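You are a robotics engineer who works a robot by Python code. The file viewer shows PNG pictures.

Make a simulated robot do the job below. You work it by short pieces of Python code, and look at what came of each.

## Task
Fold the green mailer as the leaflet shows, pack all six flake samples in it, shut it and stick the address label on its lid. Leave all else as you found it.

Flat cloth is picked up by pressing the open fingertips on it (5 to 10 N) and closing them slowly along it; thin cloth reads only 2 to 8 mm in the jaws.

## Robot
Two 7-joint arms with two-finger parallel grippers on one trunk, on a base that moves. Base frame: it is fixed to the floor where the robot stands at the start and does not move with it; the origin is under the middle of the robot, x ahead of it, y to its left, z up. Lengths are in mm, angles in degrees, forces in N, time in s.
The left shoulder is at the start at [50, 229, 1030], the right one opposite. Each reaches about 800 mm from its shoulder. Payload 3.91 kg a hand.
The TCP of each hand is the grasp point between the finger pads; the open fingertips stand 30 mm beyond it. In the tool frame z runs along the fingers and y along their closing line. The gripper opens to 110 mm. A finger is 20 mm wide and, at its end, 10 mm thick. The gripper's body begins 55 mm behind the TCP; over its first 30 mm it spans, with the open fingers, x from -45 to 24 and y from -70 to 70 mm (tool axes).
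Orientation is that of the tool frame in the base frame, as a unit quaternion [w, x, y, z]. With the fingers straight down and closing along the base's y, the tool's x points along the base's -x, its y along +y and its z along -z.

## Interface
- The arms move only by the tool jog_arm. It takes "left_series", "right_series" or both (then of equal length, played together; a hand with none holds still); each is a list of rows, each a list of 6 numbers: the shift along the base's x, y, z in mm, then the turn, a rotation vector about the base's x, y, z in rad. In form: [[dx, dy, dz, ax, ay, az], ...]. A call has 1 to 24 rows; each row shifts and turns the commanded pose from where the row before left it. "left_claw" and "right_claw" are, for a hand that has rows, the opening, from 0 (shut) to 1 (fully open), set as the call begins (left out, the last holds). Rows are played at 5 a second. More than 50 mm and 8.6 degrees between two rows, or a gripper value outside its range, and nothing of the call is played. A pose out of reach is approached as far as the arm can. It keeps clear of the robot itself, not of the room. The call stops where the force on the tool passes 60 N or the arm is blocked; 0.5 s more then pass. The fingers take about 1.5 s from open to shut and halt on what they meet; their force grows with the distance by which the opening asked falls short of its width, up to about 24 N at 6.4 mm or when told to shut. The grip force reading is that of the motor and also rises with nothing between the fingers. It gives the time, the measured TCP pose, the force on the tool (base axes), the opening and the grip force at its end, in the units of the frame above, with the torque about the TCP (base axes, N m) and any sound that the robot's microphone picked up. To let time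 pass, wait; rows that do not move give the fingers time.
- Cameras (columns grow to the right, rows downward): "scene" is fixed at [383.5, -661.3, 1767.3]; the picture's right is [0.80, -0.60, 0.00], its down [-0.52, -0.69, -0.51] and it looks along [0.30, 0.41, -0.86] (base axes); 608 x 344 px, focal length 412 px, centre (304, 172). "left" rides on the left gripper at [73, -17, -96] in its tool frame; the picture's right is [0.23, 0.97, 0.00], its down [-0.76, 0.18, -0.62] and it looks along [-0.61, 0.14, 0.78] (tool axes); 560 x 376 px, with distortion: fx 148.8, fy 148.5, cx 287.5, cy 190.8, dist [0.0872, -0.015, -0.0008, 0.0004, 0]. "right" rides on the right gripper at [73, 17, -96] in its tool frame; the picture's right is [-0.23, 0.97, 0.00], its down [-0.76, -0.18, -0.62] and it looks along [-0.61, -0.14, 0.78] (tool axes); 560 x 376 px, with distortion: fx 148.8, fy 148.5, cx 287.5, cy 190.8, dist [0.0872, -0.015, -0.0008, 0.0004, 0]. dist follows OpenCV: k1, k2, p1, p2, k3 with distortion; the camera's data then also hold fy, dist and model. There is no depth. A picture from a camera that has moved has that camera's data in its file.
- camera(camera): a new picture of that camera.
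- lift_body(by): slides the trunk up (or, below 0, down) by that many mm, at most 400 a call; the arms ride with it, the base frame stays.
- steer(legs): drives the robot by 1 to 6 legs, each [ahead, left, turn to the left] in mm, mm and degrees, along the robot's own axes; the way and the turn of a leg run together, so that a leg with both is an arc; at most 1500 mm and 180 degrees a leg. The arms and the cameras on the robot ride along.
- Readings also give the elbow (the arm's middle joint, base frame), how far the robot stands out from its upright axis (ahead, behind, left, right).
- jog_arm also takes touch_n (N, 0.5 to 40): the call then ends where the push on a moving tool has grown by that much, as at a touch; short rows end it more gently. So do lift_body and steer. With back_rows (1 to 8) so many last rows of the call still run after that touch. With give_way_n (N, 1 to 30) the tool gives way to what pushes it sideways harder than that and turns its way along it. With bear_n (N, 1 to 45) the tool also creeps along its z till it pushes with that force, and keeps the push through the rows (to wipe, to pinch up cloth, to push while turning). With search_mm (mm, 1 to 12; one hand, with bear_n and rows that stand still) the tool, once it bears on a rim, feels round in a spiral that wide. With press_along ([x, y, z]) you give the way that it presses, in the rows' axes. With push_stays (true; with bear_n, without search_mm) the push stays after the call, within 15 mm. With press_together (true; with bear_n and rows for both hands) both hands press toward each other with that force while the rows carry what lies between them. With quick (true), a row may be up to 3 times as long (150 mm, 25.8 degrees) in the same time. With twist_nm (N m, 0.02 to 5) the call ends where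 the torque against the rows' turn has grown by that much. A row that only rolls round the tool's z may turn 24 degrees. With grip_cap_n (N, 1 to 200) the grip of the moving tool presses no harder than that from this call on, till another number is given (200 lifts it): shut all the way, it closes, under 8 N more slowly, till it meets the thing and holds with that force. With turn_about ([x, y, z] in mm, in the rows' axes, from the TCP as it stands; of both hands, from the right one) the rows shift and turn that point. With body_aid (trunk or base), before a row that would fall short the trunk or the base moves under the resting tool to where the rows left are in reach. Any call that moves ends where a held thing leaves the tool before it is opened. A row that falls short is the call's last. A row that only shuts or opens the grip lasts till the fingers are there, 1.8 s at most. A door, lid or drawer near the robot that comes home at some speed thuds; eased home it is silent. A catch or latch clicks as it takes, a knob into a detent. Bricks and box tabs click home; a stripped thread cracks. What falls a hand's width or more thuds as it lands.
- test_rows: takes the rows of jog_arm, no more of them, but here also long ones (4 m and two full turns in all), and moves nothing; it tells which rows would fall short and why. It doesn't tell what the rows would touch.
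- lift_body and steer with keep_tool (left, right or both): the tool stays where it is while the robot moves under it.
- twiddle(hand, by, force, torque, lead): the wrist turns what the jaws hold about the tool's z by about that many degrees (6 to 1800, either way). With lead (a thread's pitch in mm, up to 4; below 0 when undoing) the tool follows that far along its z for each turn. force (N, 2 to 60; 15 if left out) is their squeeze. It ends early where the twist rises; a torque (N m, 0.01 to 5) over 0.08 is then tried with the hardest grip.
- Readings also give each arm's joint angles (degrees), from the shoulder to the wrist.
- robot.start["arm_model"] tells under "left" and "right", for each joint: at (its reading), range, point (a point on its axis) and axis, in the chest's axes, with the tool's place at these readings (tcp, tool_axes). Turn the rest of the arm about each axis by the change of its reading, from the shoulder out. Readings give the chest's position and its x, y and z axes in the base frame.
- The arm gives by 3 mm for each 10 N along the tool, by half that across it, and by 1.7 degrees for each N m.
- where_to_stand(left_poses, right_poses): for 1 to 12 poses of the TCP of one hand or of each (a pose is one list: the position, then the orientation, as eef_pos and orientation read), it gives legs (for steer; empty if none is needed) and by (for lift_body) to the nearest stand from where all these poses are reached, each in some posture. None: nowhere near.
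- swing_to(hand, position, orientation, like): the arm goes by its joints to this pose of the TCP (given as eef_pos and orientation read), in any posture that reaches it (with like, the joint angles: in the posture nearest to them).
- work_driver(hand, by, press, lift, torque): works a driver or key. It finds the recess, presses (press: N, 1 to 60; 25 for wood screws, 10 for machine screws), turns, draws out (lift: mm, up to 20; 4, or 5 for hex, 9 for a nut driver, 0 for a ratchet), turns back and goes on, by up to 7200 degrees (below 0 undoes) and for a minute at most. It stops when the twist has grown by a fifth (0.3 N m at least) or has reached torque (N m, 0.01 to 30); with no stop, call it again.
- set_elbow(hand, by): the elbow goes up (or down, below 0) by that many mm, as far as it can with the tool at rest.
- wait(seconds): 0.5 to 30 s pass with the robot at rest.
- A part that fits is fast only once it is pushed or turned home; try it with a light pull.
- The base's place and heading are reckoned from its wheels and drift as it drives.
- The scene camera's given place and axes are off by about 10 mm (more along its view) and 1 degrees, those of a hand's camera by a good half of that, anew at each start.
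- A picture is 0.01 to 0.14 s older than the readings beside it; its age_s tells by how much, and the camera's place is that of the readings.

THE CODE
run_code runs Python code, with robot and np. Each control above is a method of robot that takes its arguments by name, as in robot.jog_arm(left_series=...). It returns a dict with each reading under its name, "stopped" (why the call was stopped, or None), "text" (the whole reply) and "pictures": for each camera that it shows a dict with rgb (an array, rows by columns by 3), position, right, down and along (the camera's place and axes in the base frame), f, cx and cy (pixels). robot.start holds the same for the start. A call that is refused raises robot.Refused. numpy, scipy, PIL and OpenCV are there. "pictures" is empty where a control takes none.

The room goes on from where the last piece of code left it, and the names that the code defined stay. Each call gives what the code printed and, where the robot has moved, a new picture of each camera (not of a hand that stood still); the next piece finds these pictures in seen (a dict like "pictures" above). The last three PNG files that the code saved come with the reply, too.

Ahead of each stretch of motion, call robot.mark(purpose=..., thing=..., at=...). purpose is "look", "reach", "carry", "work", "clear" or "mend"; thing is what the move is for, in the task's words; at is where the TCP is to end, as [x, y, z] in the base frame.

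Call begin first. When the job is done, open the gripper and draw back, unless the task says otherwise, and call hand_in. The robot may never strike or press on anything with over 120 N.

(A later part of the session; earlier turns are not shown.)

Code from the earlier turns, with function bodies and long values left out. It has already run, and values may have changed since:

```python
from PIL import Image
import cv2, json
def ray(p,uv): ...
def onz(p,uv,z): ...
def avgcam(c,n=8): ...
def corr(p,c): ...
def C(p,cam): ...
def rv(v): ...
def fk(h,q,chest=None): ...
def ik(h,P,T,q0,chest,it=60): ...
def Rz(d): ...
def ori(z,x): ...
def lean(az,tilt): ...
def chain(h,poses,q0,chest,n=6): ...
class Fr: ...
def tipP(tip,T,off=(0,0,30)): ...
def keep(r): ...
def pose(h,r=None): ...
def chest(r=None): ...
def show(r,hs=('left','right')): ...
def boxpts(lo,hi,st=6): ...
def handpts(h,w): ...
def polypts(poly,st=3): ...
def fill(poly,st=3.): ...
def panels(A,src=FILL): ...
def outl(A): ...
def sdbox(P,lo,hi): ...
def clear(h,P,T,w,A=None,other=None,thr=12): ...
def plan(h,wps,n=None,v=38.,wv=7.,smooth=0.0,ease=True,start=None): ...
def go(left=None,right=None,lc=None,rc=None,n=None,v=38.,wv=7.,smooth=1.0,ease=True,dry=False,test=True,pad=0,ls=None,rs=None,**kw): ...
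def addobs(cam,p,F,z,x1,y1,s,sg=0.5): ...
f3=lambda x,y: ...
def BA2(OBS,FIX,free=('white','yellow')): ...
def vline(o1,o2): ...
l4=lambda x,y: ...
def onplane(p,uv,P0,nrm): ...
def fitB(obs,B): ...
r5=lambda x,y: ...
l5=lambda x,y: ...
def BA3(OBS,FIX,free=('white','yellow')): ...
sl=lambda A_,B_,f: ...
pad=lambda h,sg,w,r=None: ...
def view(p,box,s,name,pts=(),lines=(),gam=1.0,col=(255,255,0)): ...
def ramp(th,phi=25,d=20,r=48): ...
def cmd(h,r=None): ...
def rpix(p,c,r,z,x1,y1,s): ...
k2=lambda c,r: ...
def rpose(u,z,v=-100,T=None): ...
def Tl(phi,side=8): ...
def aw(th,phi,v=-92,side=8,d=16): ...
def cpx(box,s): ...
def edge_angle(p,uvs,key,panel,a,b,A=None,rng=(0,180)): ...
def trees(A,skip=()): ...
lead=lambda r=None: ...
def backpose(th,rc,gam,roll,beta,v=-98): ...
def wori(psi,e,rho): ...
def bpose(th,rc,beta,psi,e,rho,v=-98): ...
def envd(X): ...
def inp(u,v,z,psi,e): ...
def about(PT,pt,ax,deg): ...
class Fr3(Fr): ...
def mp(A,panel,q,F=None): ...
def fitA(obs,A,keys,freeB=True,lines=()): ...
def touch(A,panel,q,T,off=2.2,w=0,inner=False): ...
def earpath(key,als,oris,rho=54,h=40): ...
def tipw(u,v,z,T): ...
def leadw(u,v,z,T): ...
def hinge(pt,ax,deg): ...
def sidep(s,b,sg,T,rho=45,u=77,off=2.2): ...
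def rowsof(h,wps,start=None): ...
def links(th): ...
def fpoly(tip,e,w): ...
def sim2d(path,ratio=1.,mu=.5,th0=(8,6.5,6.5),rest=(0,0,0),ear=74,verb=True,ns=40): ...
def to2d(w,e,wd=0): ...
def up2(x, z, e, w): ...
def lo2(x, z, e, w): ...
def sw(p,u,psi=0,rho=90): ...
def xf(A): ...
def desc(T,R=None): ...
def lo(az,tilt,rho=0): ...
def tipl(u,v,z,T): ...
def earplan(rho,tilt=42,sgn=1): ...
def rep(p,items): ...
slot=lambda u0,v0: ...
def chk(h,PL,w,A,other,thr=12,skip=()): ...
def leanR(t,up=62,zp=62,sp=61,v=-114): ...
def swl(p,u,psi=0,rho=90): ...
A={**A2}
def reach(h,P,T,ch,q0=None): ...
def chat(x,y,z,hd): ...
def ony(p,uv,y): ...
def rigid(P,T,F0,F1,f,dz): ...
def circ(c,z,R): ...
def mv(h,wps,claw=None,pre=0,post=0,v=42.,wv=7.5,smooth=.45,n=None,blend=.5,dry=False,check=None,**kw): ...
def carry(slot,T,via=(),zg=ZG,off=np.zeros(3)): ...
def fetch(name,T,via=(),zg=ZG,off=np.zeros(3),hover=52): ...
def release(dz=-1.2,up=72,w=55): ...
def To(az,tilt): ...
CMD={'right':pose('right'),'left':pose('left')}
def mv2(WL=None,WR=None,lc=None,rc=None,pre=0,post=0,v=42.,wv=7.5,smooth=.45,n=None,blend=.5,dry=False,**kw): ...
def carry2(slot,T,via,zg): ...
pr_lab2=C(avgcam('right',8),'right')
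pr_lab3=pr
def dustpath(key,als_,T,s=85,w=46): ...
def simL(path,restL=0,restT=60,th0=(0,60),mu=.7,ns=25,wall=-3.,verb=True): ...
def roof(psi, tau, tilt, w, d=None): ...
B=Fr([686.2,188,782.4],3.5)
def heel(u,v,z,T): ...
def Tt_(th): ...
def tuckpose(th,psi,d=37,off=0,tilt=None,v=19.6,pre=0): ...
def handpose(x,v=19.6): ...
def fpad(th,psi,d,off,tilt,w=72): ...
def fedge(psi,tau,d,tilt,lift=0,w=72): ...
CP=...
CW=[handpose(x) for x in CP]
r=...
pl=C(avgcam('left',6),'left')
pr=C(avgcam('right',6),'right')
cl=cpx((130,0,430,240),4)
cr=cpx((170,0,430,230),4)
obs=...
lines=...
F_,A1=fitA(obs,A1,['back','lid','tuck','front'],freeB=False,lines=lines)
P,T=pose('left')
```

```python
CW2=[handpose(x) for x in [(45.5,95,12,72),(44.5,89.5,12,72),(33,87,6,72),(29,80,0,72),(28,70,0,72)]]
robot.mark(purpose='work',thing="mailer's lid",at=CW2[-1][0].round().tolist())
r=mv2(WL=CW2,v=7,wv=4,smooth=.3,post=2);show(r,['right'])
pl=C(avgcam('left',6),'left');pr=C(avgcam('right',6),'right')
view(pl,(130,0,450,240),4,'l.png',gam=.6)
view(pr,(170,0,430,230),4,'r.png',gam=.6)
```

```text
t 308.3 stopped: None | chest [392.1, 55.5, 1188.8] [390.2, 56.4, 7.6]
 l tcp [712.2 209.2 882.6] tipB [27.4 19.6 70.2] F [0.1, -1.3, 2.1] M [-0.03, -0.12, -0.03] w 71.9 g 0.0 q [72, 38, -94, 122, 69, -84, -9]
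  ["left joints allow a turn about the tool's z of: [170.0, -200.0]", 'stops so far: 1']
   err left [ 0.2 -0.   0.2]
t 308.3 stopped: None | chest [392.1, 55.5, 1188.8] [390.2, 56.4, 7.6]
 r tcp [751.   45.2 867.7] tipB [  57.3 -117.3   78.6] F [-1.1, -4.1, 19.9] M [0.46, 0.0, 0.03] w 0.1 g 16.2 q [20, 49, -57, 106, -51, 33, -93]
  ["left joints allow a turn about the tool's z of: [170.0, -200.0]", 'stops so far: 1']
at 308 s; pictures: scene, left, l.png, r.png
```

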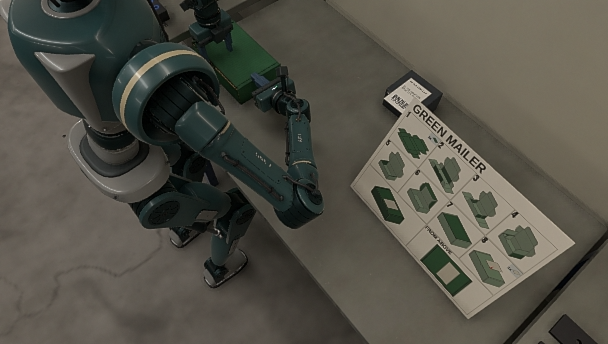

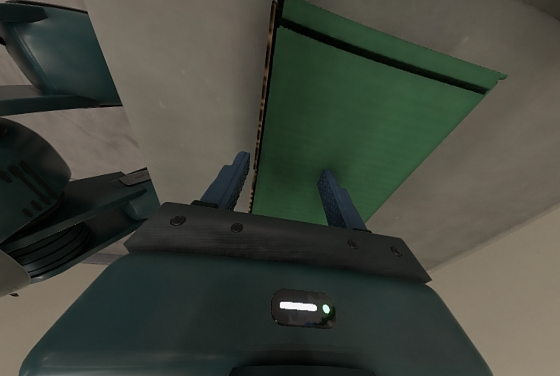

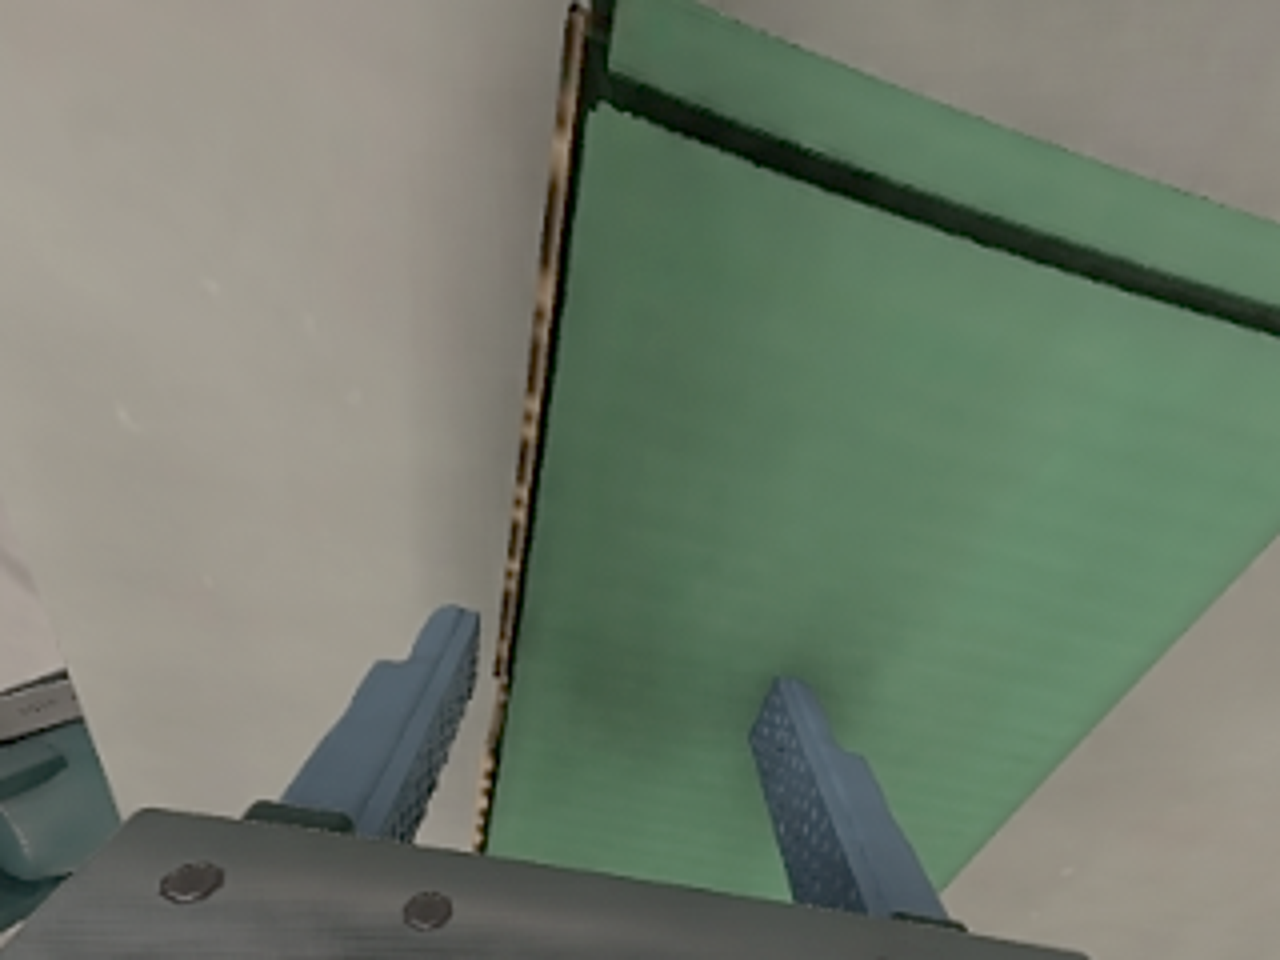

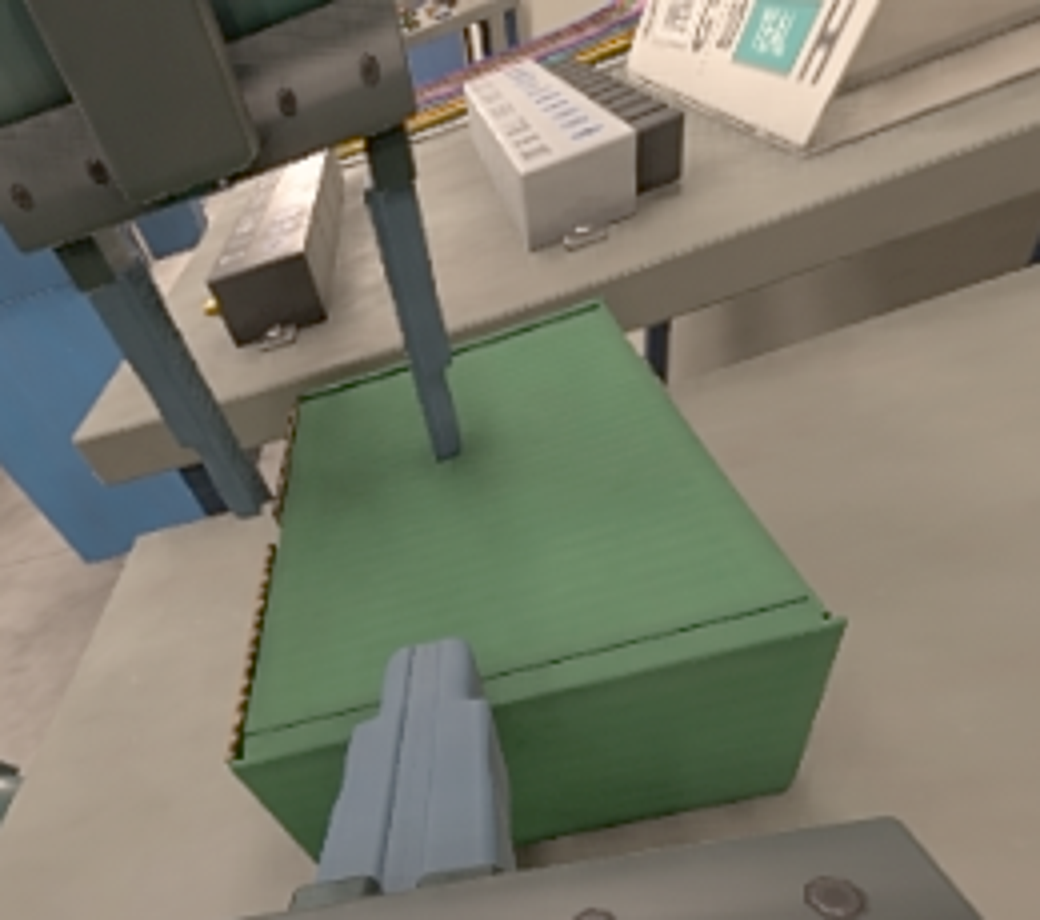

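```python
r=keep(robot.jog_arm(left_series=[[0,0,-2,0,0,0]]*2+[[0]*6]*6,bear_n=12,press_along=[0,0,-1]));show(r)
P,T=pose('left');CMD['left']=(P-[0,0,3.5],CMD['left'][1])
robot.mark(purpose='clear',thing="mailer's lid",at=(P+[0,0,25]).round().tolist())
r=mv2(WL=[(P+[0,0,25],CMD['left'][1])],n=4,post=3);show(r,['right'])
pr=C(avgcam('right',6),'right');view(pr,(170,0,430,230),4,'r.png',gam=.6)
```

```text
t 310.1 stopped: None | chest [390.9, 55.0, 1188.6] [390.2, 56.4, 7.6]
 l tcp [713.5 209.1 878.5] tipB [29.  19.3 66.1] F [-3.1, -0.2, 11.5] M [0.04, -0.39, -0.05] w 71.6 g 0.1 q [71, 38, -94, 122, 68, -84, -8]
 r tcp [750.9  45.2 867.7] tipB [  57.2 -117.3   78.6] F [0.0, -4.7, 19.2] M [0.43, -0.01, 0.0] w 0.1 g 16.5 q [20, 49, -57, 106, -51, 33, -93]
  ["left joints allow a turn about the tool's z of: [170.0, -200.0]", 'stops so far: 1']
t 312.3 stopped: None | chest [392.2, 56.0, 1188.2] [390.2, 56.4, 7.6]
 l tcp [712.2 210.3 901.7] tipB [27.4 20.7 89.3] F [0.0, -1.0, 0.2] M [0.0, -0.02, -0.02] w 71.7 g 0.1 q [74, 39, -92, 123, 72, -87, -8]
  ["left joints allow a turn about the tool's z of: [160.0, -190.0]", 'stops so far: 1']
   err left [-1.3  1.2 -1.8]
t 312.3 stopped: None | chest [392.2, 56.0, 1188.2] [390.2, 56.4, 7.6]
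 r tcp [751.   45.3 867.7] tipB [  57.3 -117.2   78.6] F [-1.0, -4.5, 19.0] M [0.48, 0.04, 0.06] w 0.1 g 16.7 q [20, 49, -57, 106, -51, 33, -93]
  ["left joints allow a turn about the tool's z of: [160.0, -190.0]", 'stops so far: 1']
at 312 s; pictures: scene, left, r.png
```

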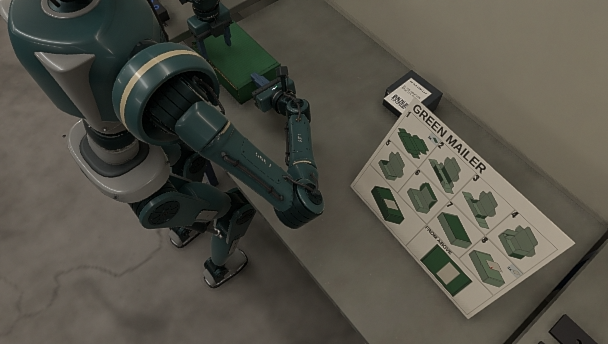

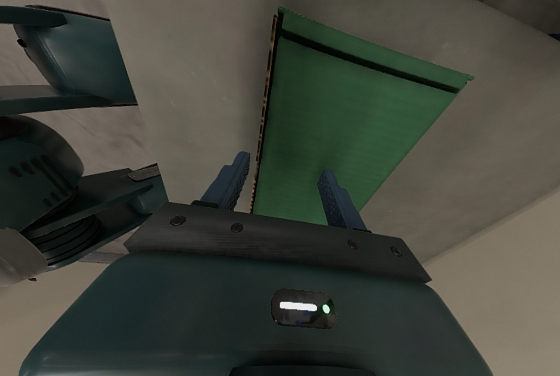

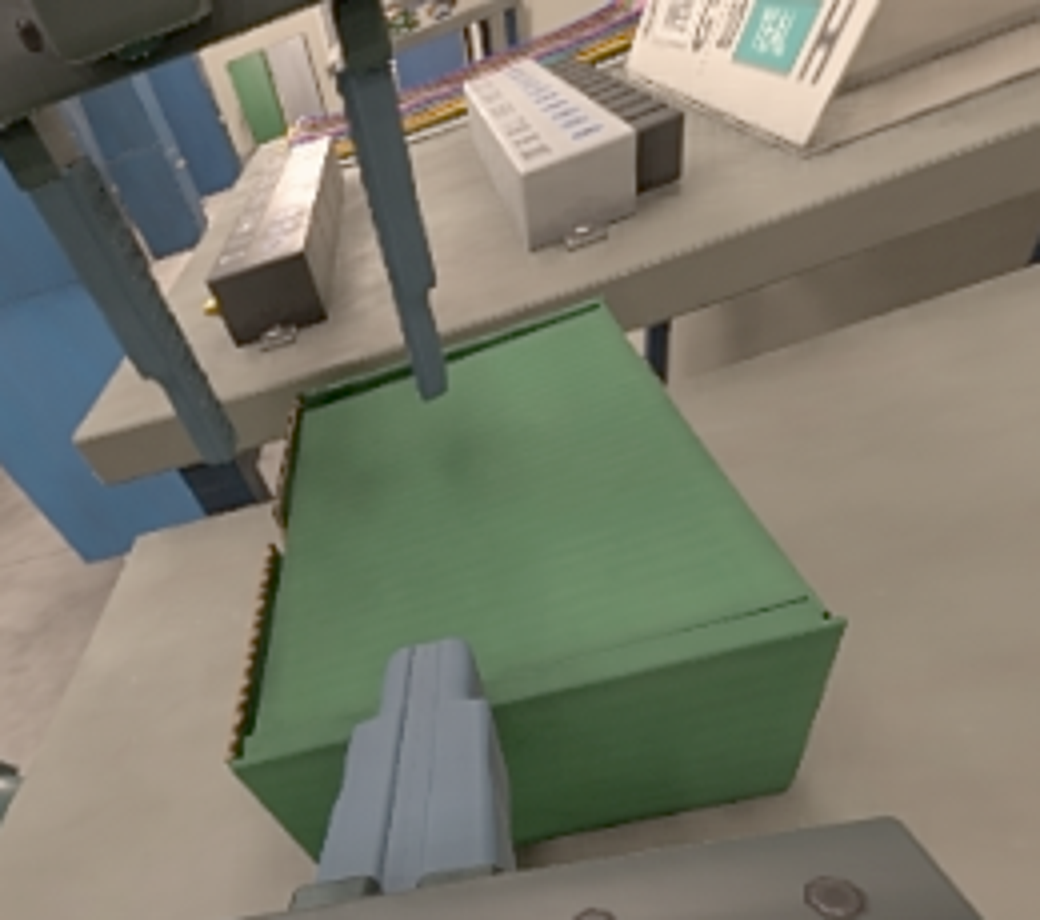

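```python
A.update(lid=88,tuck=88,back=93)
ps=C(avgcam('scene',16),'scene')
view(ps,(375,60,455,130),13,'s.png',gam=.8)
view(pr_lab2,(0,170,200,290),6,'r2.png',gam=.55)
view(pr_lab3,(105,190,225,250),10,'r3.png',gam=.55)
```

```text
at 312 s; pictures: s.png, r2.png, r3.png
```

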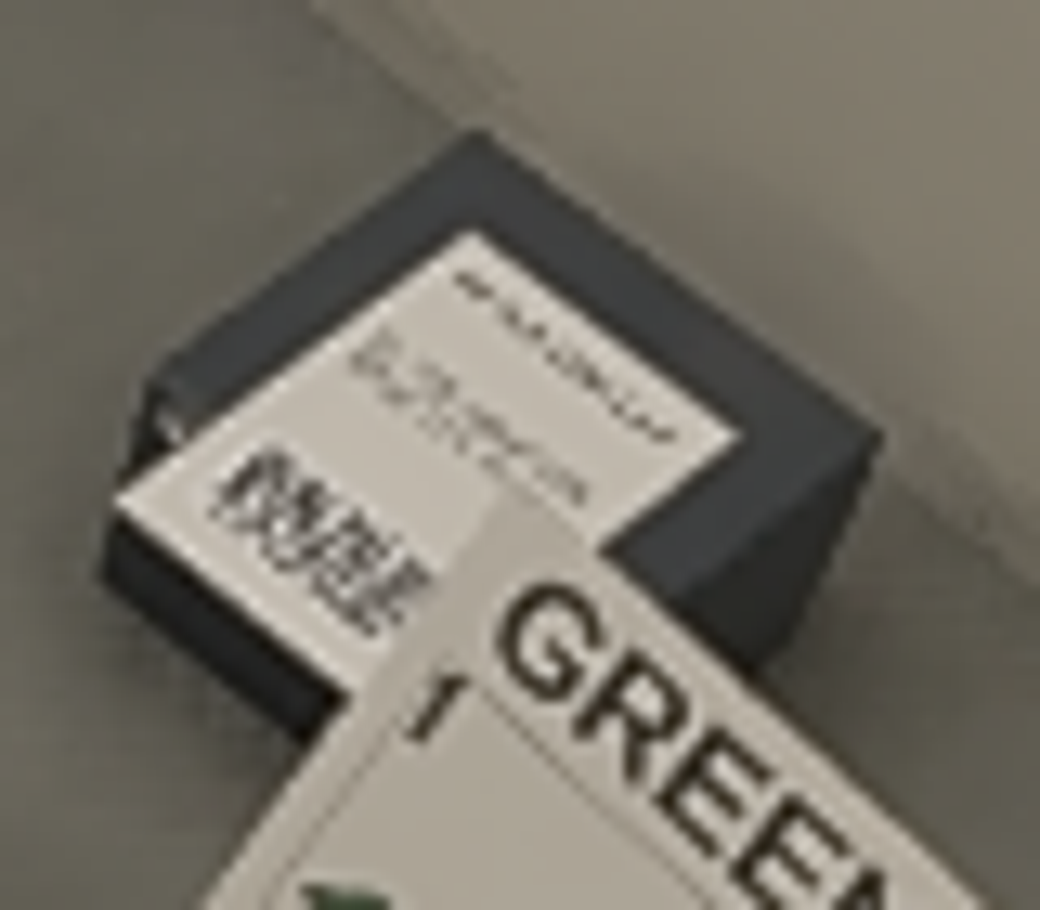

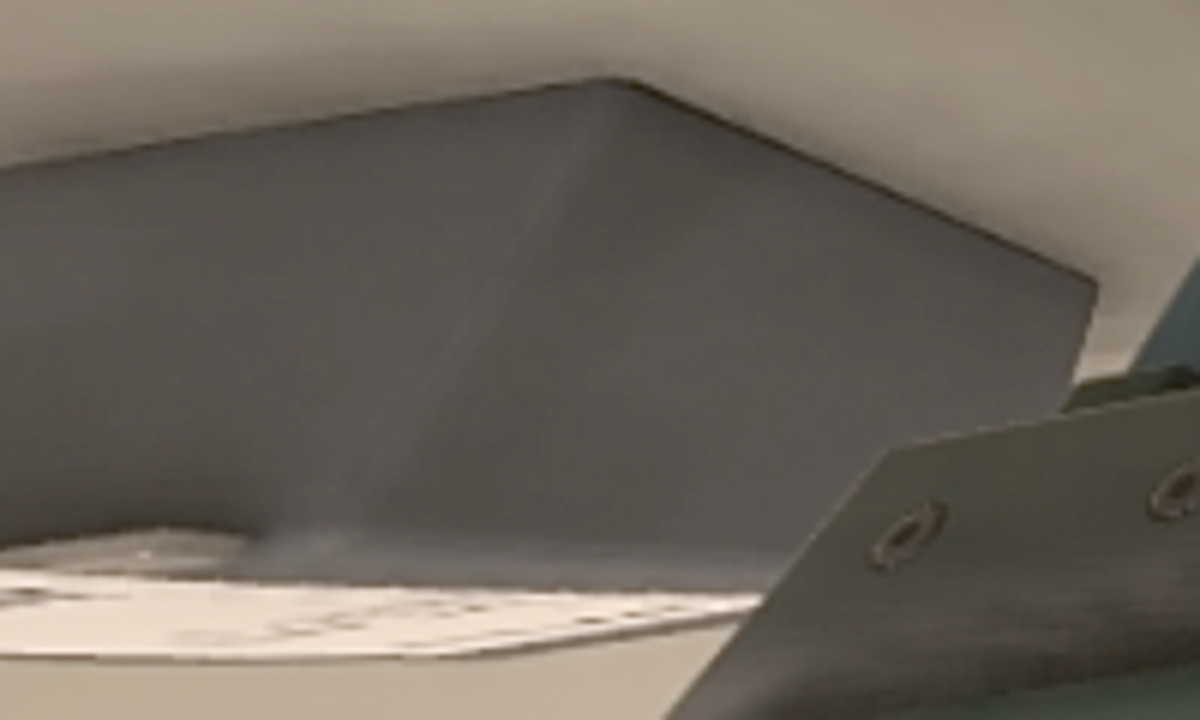

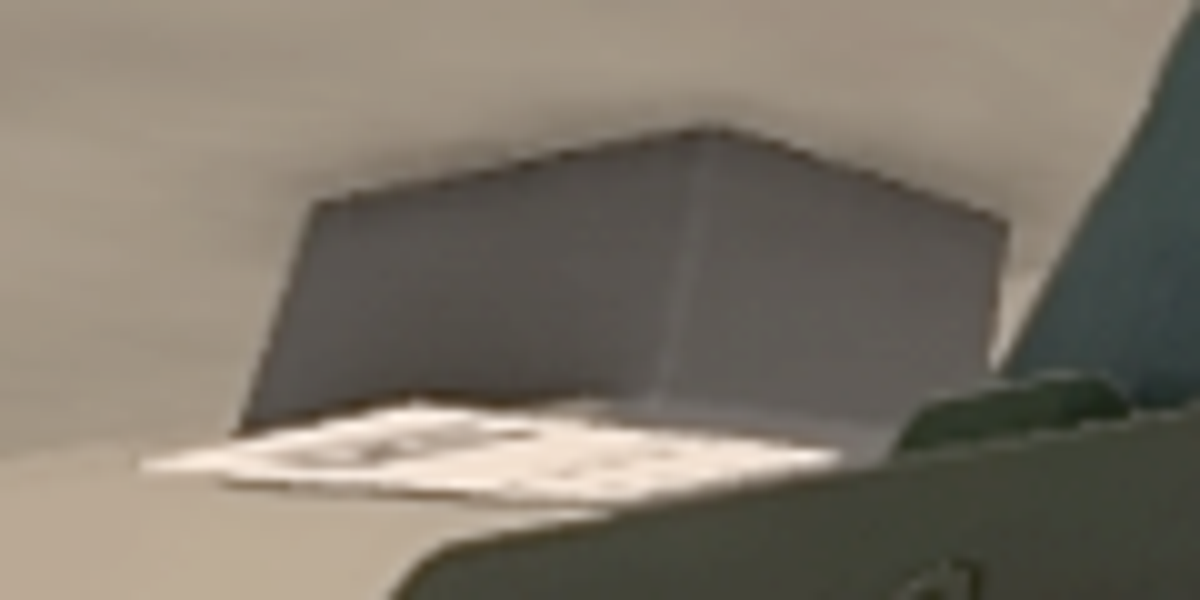

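```python
cs=cpx((375,60,455,130),13);c3=cpx((105,190,225,250),10);c2=cpx((0,170,200,290),6)
def tri2(obs):
    Aa=np.zeros((3,3));b=np.zeros(3);R_=[]
    for p,uv in obs:
        o,d=ray(p,uv);d=d/np.linalg.norm(d);M=np.eye(3)-np.outer(d,d);Aa+=M;b+=M@o;R_.append((o,M))
    X=np.linalg.solve(Aa,b);return X.round(1),[round(float(np.linalg.norm(M@(X-o))),1) for o,M in R_]
print('front-left',tri2([(ps,cs(115,500)),(pr_lab3,c3(415,403))]))
print('back-left',tri2([(ps,cs(472,230)),(pr_lab3,c3(850,455)),(pr_lab2,c2(770,598))]))
print('back-right',tri2([(ps,cs(742,435)),(pr_lab3,c3(620,505)),(pr_lab2,c2(450,655))]))
print('disp bottom FL',tri2([(ps,cs(98,578)),(pr_lab3,c3(712,125)),(pr_lab2,c2(620,78))]))
print('disp top FL',tri2([(ps,cs(147,380)),(pr_lab3,c3(655,405)),(pr_lab2,c2(335,545))]))
print('disp top BL',[onz(ps,cs(478,127),z).round() for z in(845,850)],'BR',[onz(ps,cs(884,432),z).round() for z in(845,850)])
print('front-right',[onz(pr_lab3,c3(140,465),z).round() for z in(845,850,855)])
view(ps,(410,225,530,320),9,'s.png',gam=.9)
```

```text
front-left (array([1001.4, -205.5,  852.9]), [0.6, 0.6])
back-left (array([1114.3, -196.9,  853.3]), [0.4, 2.2, 2.5])
back-right (array([1124.5, -271.9,  853.2]), [2.8, 2.0, 1.2])
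disp bottom FL (array([1034.1, -182.4,  779.4]), [1.6, 1.1, 0.7])
disp top FL (array([1033.8, -181.9,  851.2]), [3.5, 2.1, 1.6])
disp top BL [array([1144., -171.,  845.]), array([1140., -174.,  850.])] BR [array([1153., -288.,  845.]), array([1149., -290.,  850.])]
front-right [array([1041., -316.,  845.]), array([1025., -295.,  850.]), array([1009., -274.,  855.])]
at 312 s; pictures: s.png
```

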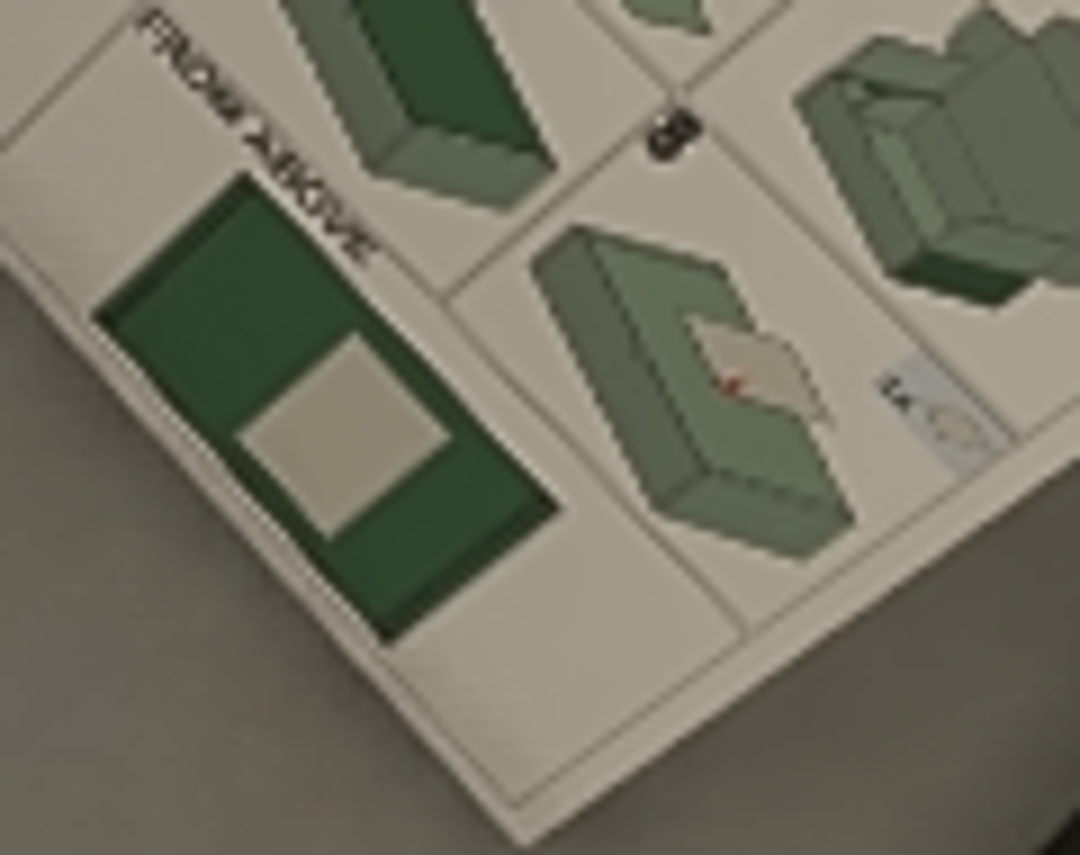

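```python
Hm=cv2.getPerspectiveTransform(np.float32([(245,170),(562,507),(388,647),(92,318)]),np.float32([(155,123),(155,-123),(-2,-123),(-2,123)]))
q=cv2.perspectiveTransform(np.float32([[(357,332),(453,436),(331,542),(234,437)]]),Hm)[0];print('label on lid (u,v)',q.round(1).tolist(),q.mean(0))
BL=onz(ps,(351,186),780);BR=onz(ps,(468,318),780);e=(BR-BL)/np.linalg.norm(BR-BL);o,d=ray(ps,(414,97));TL=o+d*((BL-o)@e)/(d@e);print('stand',BL.round(),BR.round(),TL.round())
LB=Fr([1004.6,-243.2,853.],4.9)
def labhand(F,u,v,z,pitch,yaw=0,cam=1):
    p,y=np.radians([pitch,yaw]);d=np.array([np.cos(p)*np.cos(y),np.cos(p)*np.sin(y),-np.sin(p)]);T=F.R@ori(d,[0,cam,0]);return tipP(F.p(u,v,z),T),T
Tn=wori(-3,14,0);P0=pose('right')[0]
for cam in(1,-1):
    G=labhand(LB,23,0,0,5,0,cam);G0=labhand(LB,-30,0,4,5,0,cam)
    mid=[(P0+[0,-10,35],Tn),(np.array([850,-110,915.]),sl(Tn,G[1],.55))]
    PLc=labhand(B,43,-19,85,14,0,cam)
    print(cam,robot.test_rows(right_series=rowsof('right',mid+[G0,G]))['text'][:250])
    print('   place',robot.test_rows(right_series=rowsof('right',mid+[G0,G,(G0[0]+[-60,0,40],G[1]),(PLc[0]+[20,-150,40],G[1]),PLc]))['text'][:250])
    q=chain('right',[('m0',*mid[0]),('m1',*mid[1]),('G0',*G0),('G',*G),('back',G0[0]+[-60,0,40],G[1]),('via',PLc[0]+[20,-150,40],G[1]),('place',*PLc)],r['right_joint angles'],chest())
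```

```text
label on lid (u,v) [[134.5, 16.200000762939453], [133.89999389648438, -58.900001525878906], [18.600000381469727, -60.099998474121094], [17.5, 18.399999618530273]] [ 76.1 -21.1]
stand [ 781. -340.  780.] [ 779. -758.  780.] [ 928. -341. 1043.]
1 every row is in reach
   place right hand would fall short: row 6, 7 (row 6: the arm would meet the robot's body; short by 20.0 mm and 0.0 degrees; no clear posture reaches the last pose from here; it does with the base -71.0 mm ahead and 71.0 to the left; it does with the tool tu
  m0             [ 20.  54. -54. 113. -55.  32. -84.] err 0 0 worst 0 elbow [ 584. -391. 1007.] wrist [ 753. -149.  949.]
  m1             [  -9.   59.  -18.  125. -143.   25.  -38.] err 0 0 worst 0 elbow [ 502. -426. 1024.] wrist [ 720. -220.  999.]
  G0             [ -10.   19.    8.   97. -131.    5. -119.] err 0 0 worst 0 elbow [ 456. -270.  896.] wrist [ 756. -265.  876.]
  G              [   1.   19.    5.   87. -125.    5. -126.] err 0 0 worst 0 elbow [ 509. -264.  896.] wrist [ 809. -260.  872.]
  back           [ -20.   11.   18.  114. -129.   15. -124.] err 0 0 worst 0 elbow [ 397. -240.  897.] wrist [ 696. -265.  916.]
  via            [ -51.  -21.  -24.  126. -143.   -9. -158.] err 0 0 worst 0 elbow [249. -75. 992.] wrist [533.   4. 931.]
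  place          [ -39.  -23.  -40.   98. -130.  -35. -172.] err 20 5 worst 36 elbow [291. -55. 962.] wrist [504. 145. 890.]
-1 every row is in reach
   place right hand would fall short: row 6, 7 (row 6: the arm would meet the robot's body; short by 18.0 mm and 0.0 degrees; no clear posture reaches the last pose from here; it does with the base -71.0 mm ahead and 71.0 to the left; it does with the tool tu
  m0             [ 20.  54. -54. 113. -55.  32. -84.] err 0 0 worst 0 elbow [ 584. -391. 1007.] wrist [ 753. -149.  949.]
  m1             [-16.  40. -11. 106. -10.  26. -88.] err 0 0 worst 0 elbow [ 450. -363.  951.] wrist [ 717. -242.  884.]
  G0             [-10.  23.   5.  97.   5.  -3. -72.] err 0 0 worst 0 elbow [ 458. -288.  904.] wrist [ 756. -264.  876.]
  G              [  0.  23.   1.  87.   2.  -3. -69.] err 0 0 worst 0 elbow [ 511. -283.  904.] wrist [ 809. -260.  872.]
  back           [-23.  23.  10. 114.   1.  -9. -66.] err 0 0 worst 0 elbow [ 398. -300.  919.] wrist [ 696. -264.  916.]
  via            [ -52.  -23.  -23.  126.   22.    8. -143.] err 0 0 worst 0 elbow [248. -65. 998.] wrist [533.   4. 931.]
  place          [ -39.  -23.  -40.   98.   50.   35. -172.] err 20 5 worst 36 elbow [291. -55. 962.] wrist [504. 145. 890.]
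at 312 s; pictures: scene
```

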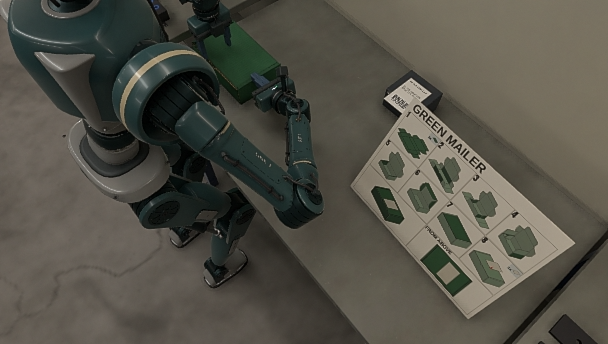

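```python
def extra(h,P,T,w):
    X=np.vstack([np.array(P)+v@T.T for v in handpts(h,w).values()])
    st=sdbox(X,[781,-760,780],[1000,-338,1050]).min();dp=sdbox(LB.inv(X),[33,-59,-73],[142,59,-2]).min();return round(st),round(dp),round(X[:,2].min()-780)
P0,T0=pose('right');CMD['right']=(P0-[0,0,6],T0)
G0=labhand(LB,-22,0,2,5);G=labhand(LB,23,0,0,5)
WR=[(P0+[0,-8,22],Tn),(np.array([800,-45,915.]),sl(Tn,G[1],.22)),(np.array([870,-170,905.]),sl(Tn,G[1],.72)),labhand(LB,-62,4,10,7),G0]
PL=mv2(WR=WR,dry=True,v=30,smooth=.6)['right'];chk('right',PL[3:],22,A,(*pose('left'),72),thr=20)
print([extra('right',*w,22) for w in PL[::2]],extra('right',*G,22))
robot.mark(purpose='reach',thing='address label',at=G[0].round().tolist())
r=mv2(WR=WR,rc=22,v=30,smooth=.6);print(r['right_elbow'])
pr=C(avgcam('right',8),'right')
lab=lambda F,z=0:[F.p(a,b,z) for a,b in((0,37.7),(113.3,37.7),(113.3,-37.7),(0,-37.7),(0,37.7))]
view(pr,(170,40,400,240),5,'r.png',lines=[lab(LB)],gam=.7)
```

```text
18 every row is in reach
    {}
[(138, 225, 48), (120, 235, 81), (84, 225, 101), (64, 213, 104), (59, 197, 98), (58, 164, 94), (57, 139, 88), (48, 117, 65), (31, 93, 41), (15, 56, 27)] (16, 11, 25)
t 316.7 stopped: None | chest [392.7, 56.1, 1188.4] [390.2, 56.4, 7.6]
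 r tcp [ 951.5 -248.2  853.3] tipB [ 268.1 -451.4   68.4] F [0.5, 0.8, 0.5] M [0.0, -0.02, -0.03] w 22.0 g 0.0 q [-9, 20, 6, 95, -165, 3, -84]
  ["right joints allow a turn about the tool's z of: [150.0, -80.0]", 'stops so far: 1']
   err right [-1.4 -0.6 -4.3]
[463.1, -274.7, 899.1]
at 317 s; pictures: scene, right, r.png
```

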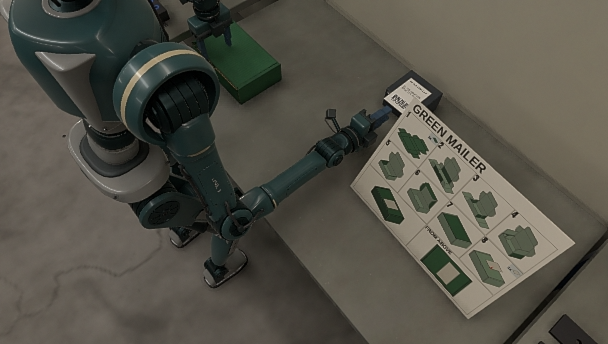

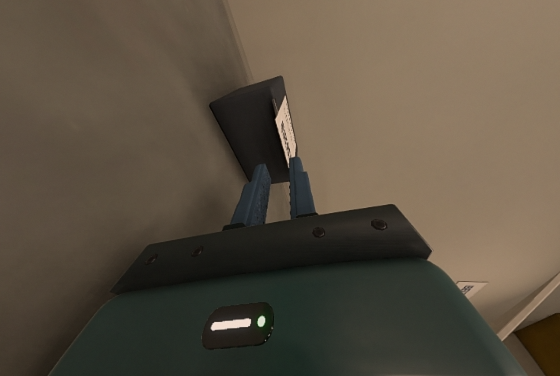

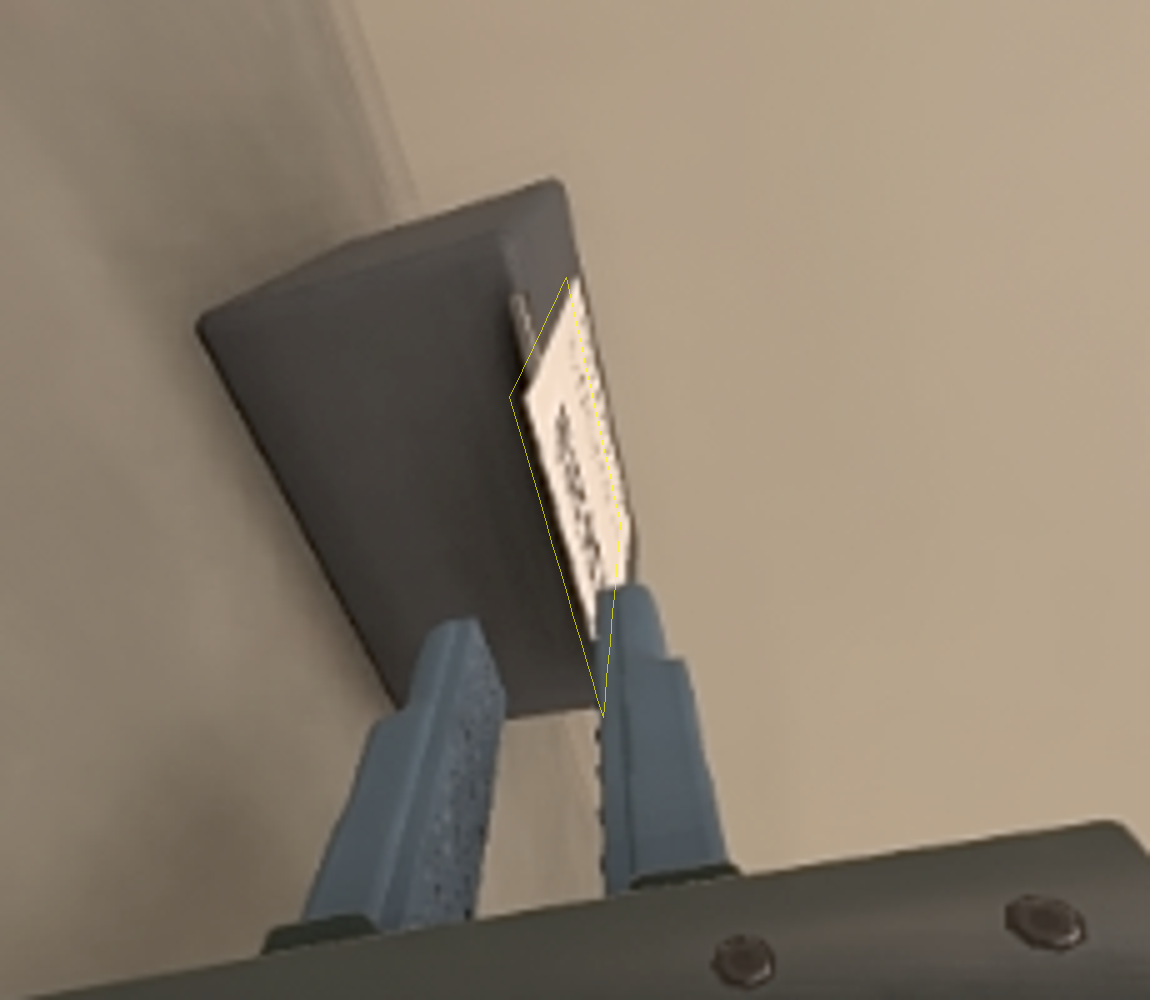

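```python
print(pose('right'), CMD['right'])
print(pose('left'), CMD['left'])
```

```text
(array([ 951.5, -248.2,  853.3]), array([[-0.1,  0.1,  1. ],
       [ 1. , -0. ,  0.1],
       [ 0. ,  1. , -0.1]])) (array([ 952.2, -247.9,  855.5]), array([[-0.1,  0.1,  1. ],
       [ 1. ,  0. ,  0.1],
       [ 0. ,  1. , -0.1]]))
(array([713.9, 211.5, 902. ]), array([[-0.1,  1. ,  0. ],
       [ 1. ,  0.1,  0. ],
       [ 0. ,  0. , -1. ]])) (array([712.9, 209.7, 902.6]), array([[-0.1,  1. ,  0. ],
       [ 1. ,  0.1,  0. ],
       [ 0. ,  0. , -1. ]]))
at 317 s; pictures: none, as the robot has not moved
```

```python
np.set_printoptions(precision=2,suppress=True)
pr=C(avgcam('right',8),'right');ps=avgcam('scene',6)
P,T=pose('right')
tips=[P+T@np.array([x,y,30]) for x in(-10,10) for y in (-11,11)]
view(pr,(130,60,430,330),4,'r1.png',pts=tips,lines=[lab(LB),lab(LB,3)])
view(pr,(0,0,560,376),2,'r0.png')
view(ps,(0,0,608,344),2,'s0.png')
print(LB.inv(np.array(tips)))
```

```text
[[-24.54 -10.91 -13.2 ]
 [-22.72 -11.07   8.72]
 [-24.16   9.09 -13.09]
 [-22.34   8.93   8.84]]
at 317 s; pictures: r1.png, r0.png, s0.png
```

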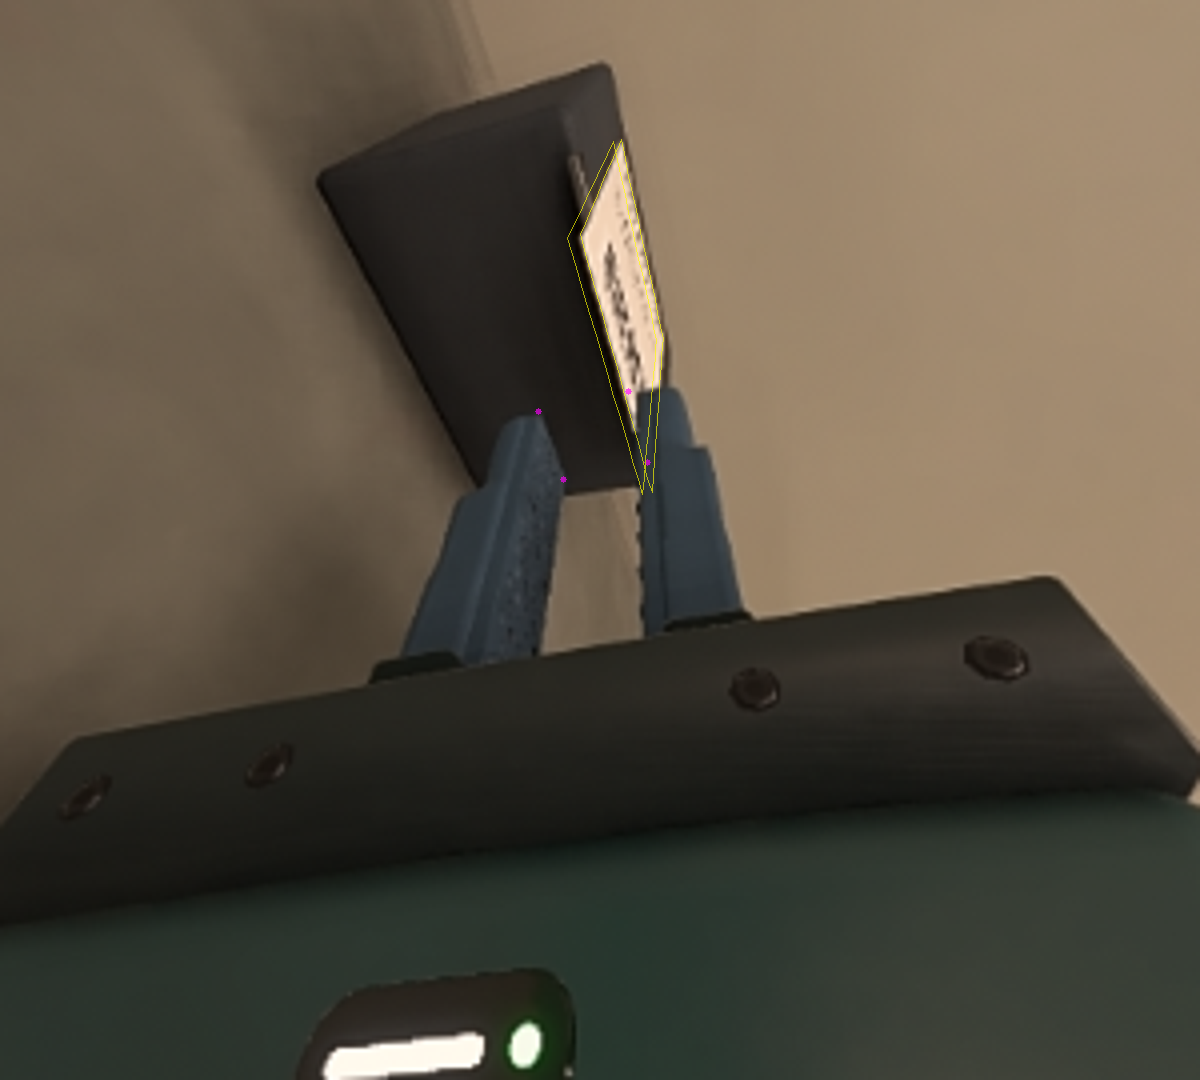

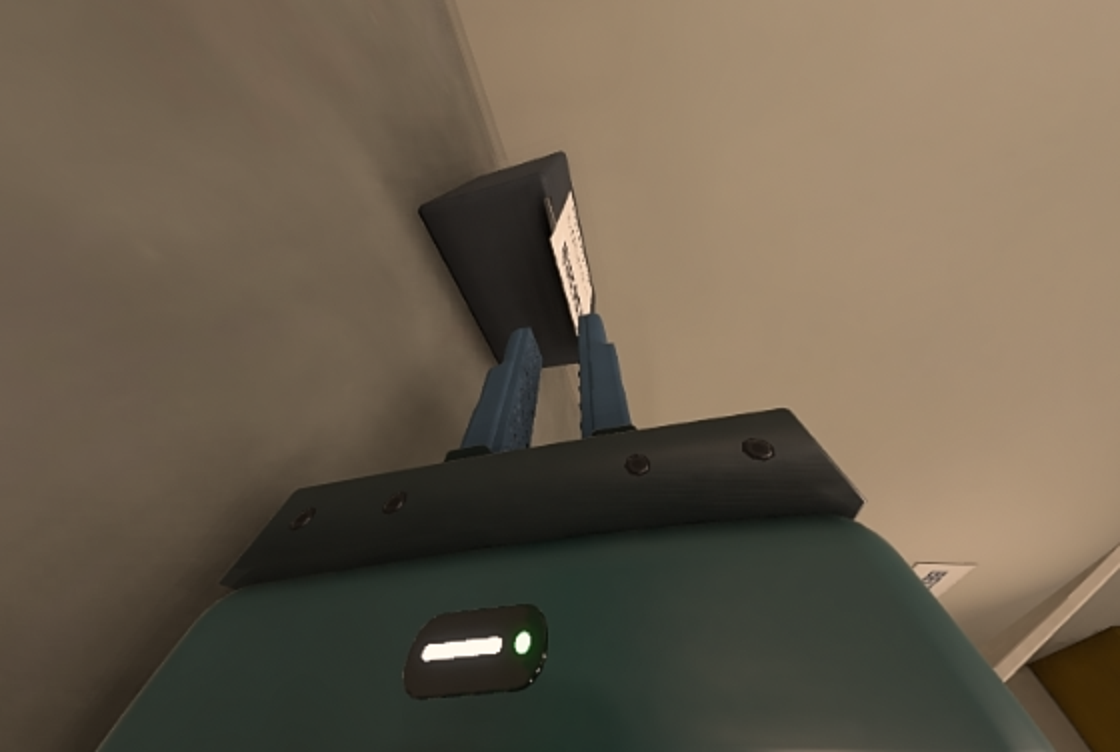

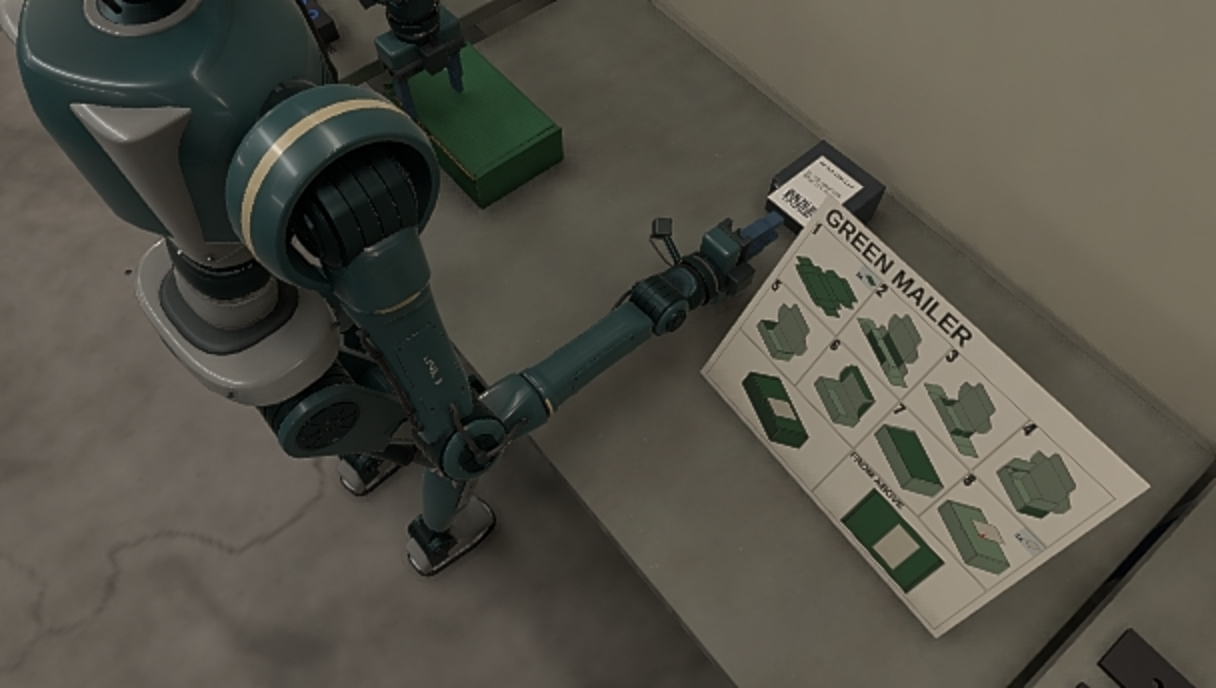

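```python
ps=avgcam('scene',24)
rgb=ps['rgb']
src=np.float32([[413,98.5],[574.5,243.5],[468.5,318],[351,186]])
dst=np.float32([[0,0],[1400,0],[1400,1000],[0,1000]])
H=cv2.getPerspectiveTransform(src,dst)
w=cv2.warpPerspective(rgb,H,(1400,1000),flags=cv2.INTER_CUBIC)
w=np.clip((w.astype(float)/w.max())**0.8*255,0,255).astype(np.uint8)
Image.fromarray(w).save('lf.png')
```

```text
at 317 s; pictures: lf.png
```

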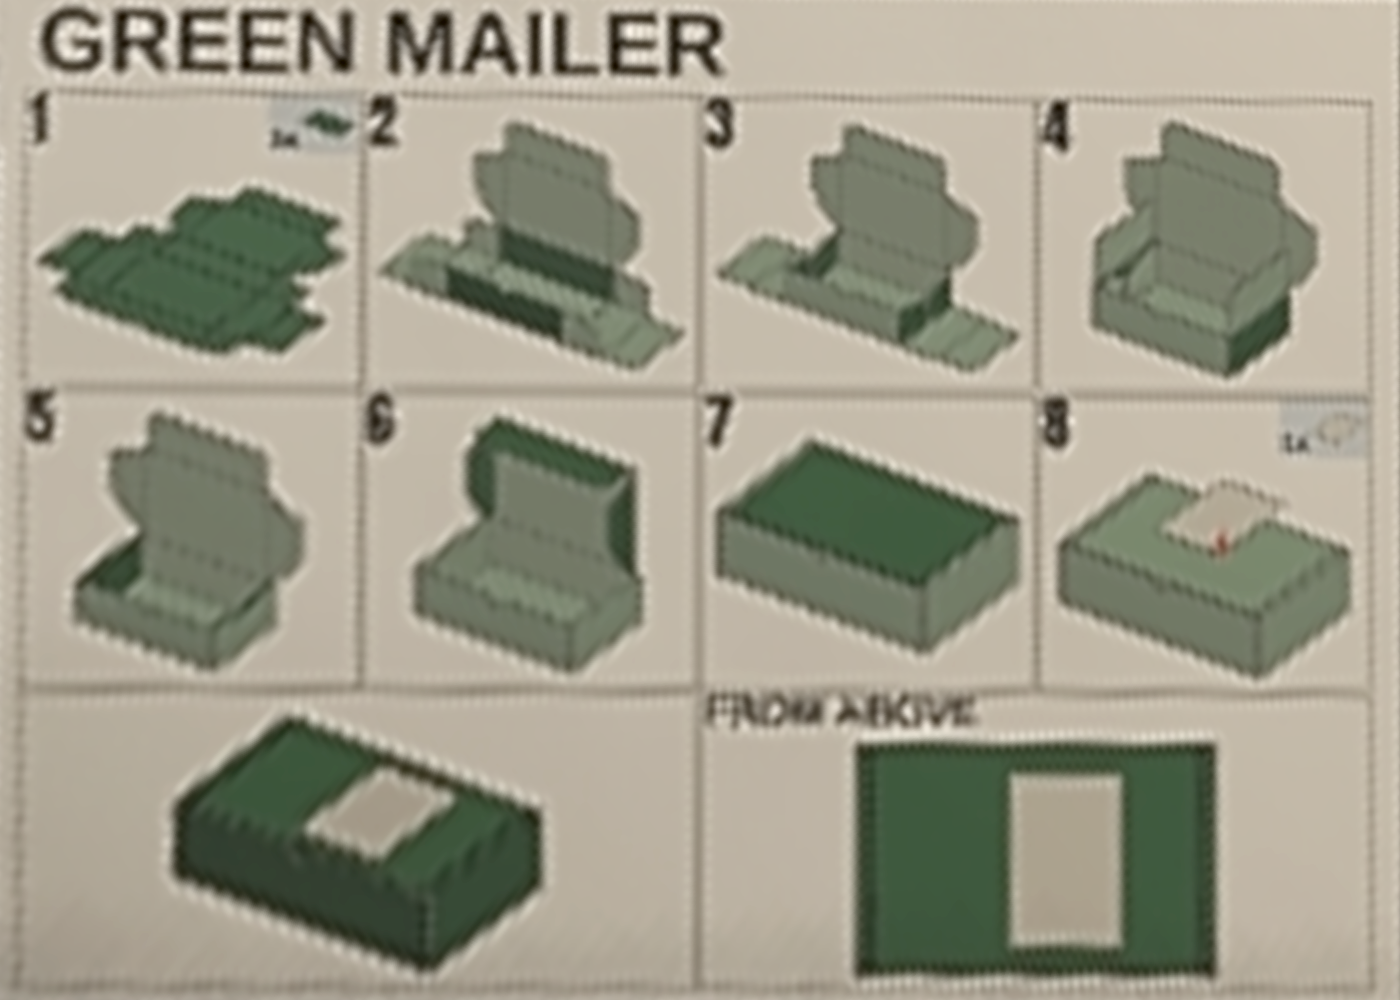

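```python
LB=Fr([1004.6,-243.2,855.8],4.9)
for pt in (2,3,4,5):
    G=labhand(LB,22,0,0,pt);print(pt,extra('right',*G,22))
G=labhand(LB,22,0,0.5,4)
CMD['right']=pose('right')
G0=labhand(LB,-6,0,0.5,4.5)
robot.mark(purpose='reach',thing='address label',at=G[0].round().tolist())
r=mv('right',[G0,G],n=6,post=1,touch_n=6)
P,T=pose('right');print(LB.inv(P+T@[0,0,30]),np.degrees(np.arcsin(T[2])))
pr=C(avgcam('right',6),'right')
view(pr,(160,80,420,300),4,'r1.png',lines=[lab(LB)])
```

```text
2 (16, 11, 22)
3 (16, 12, 24)
4 (16, 12, 26)
5 (16, 12, 28)
t 319.0 stopped: None | chest [392.7, 56.1, 1188.4] [390.2, 56.4, 7.6]
 r tcp [ 996.7 -243.   860.7] tipB [ 313.52 -448.47   76.13] F [0.1, -0.4, -0.6] M [0.02, 0.01, -0.01] w 22.0 g 0.1 q [0, 22, 2, 87, -164, 2, -85]
  ["right joints allow a turn about the tool's z of: [160.0, -80.0]", 'stops so far: 1']
   err [-0.   0.9  2.3]
[22.07  0.83  2.73] [-0.28 85.85 -4.14]
at 319 s; pictures: scene, right, r1.png
```

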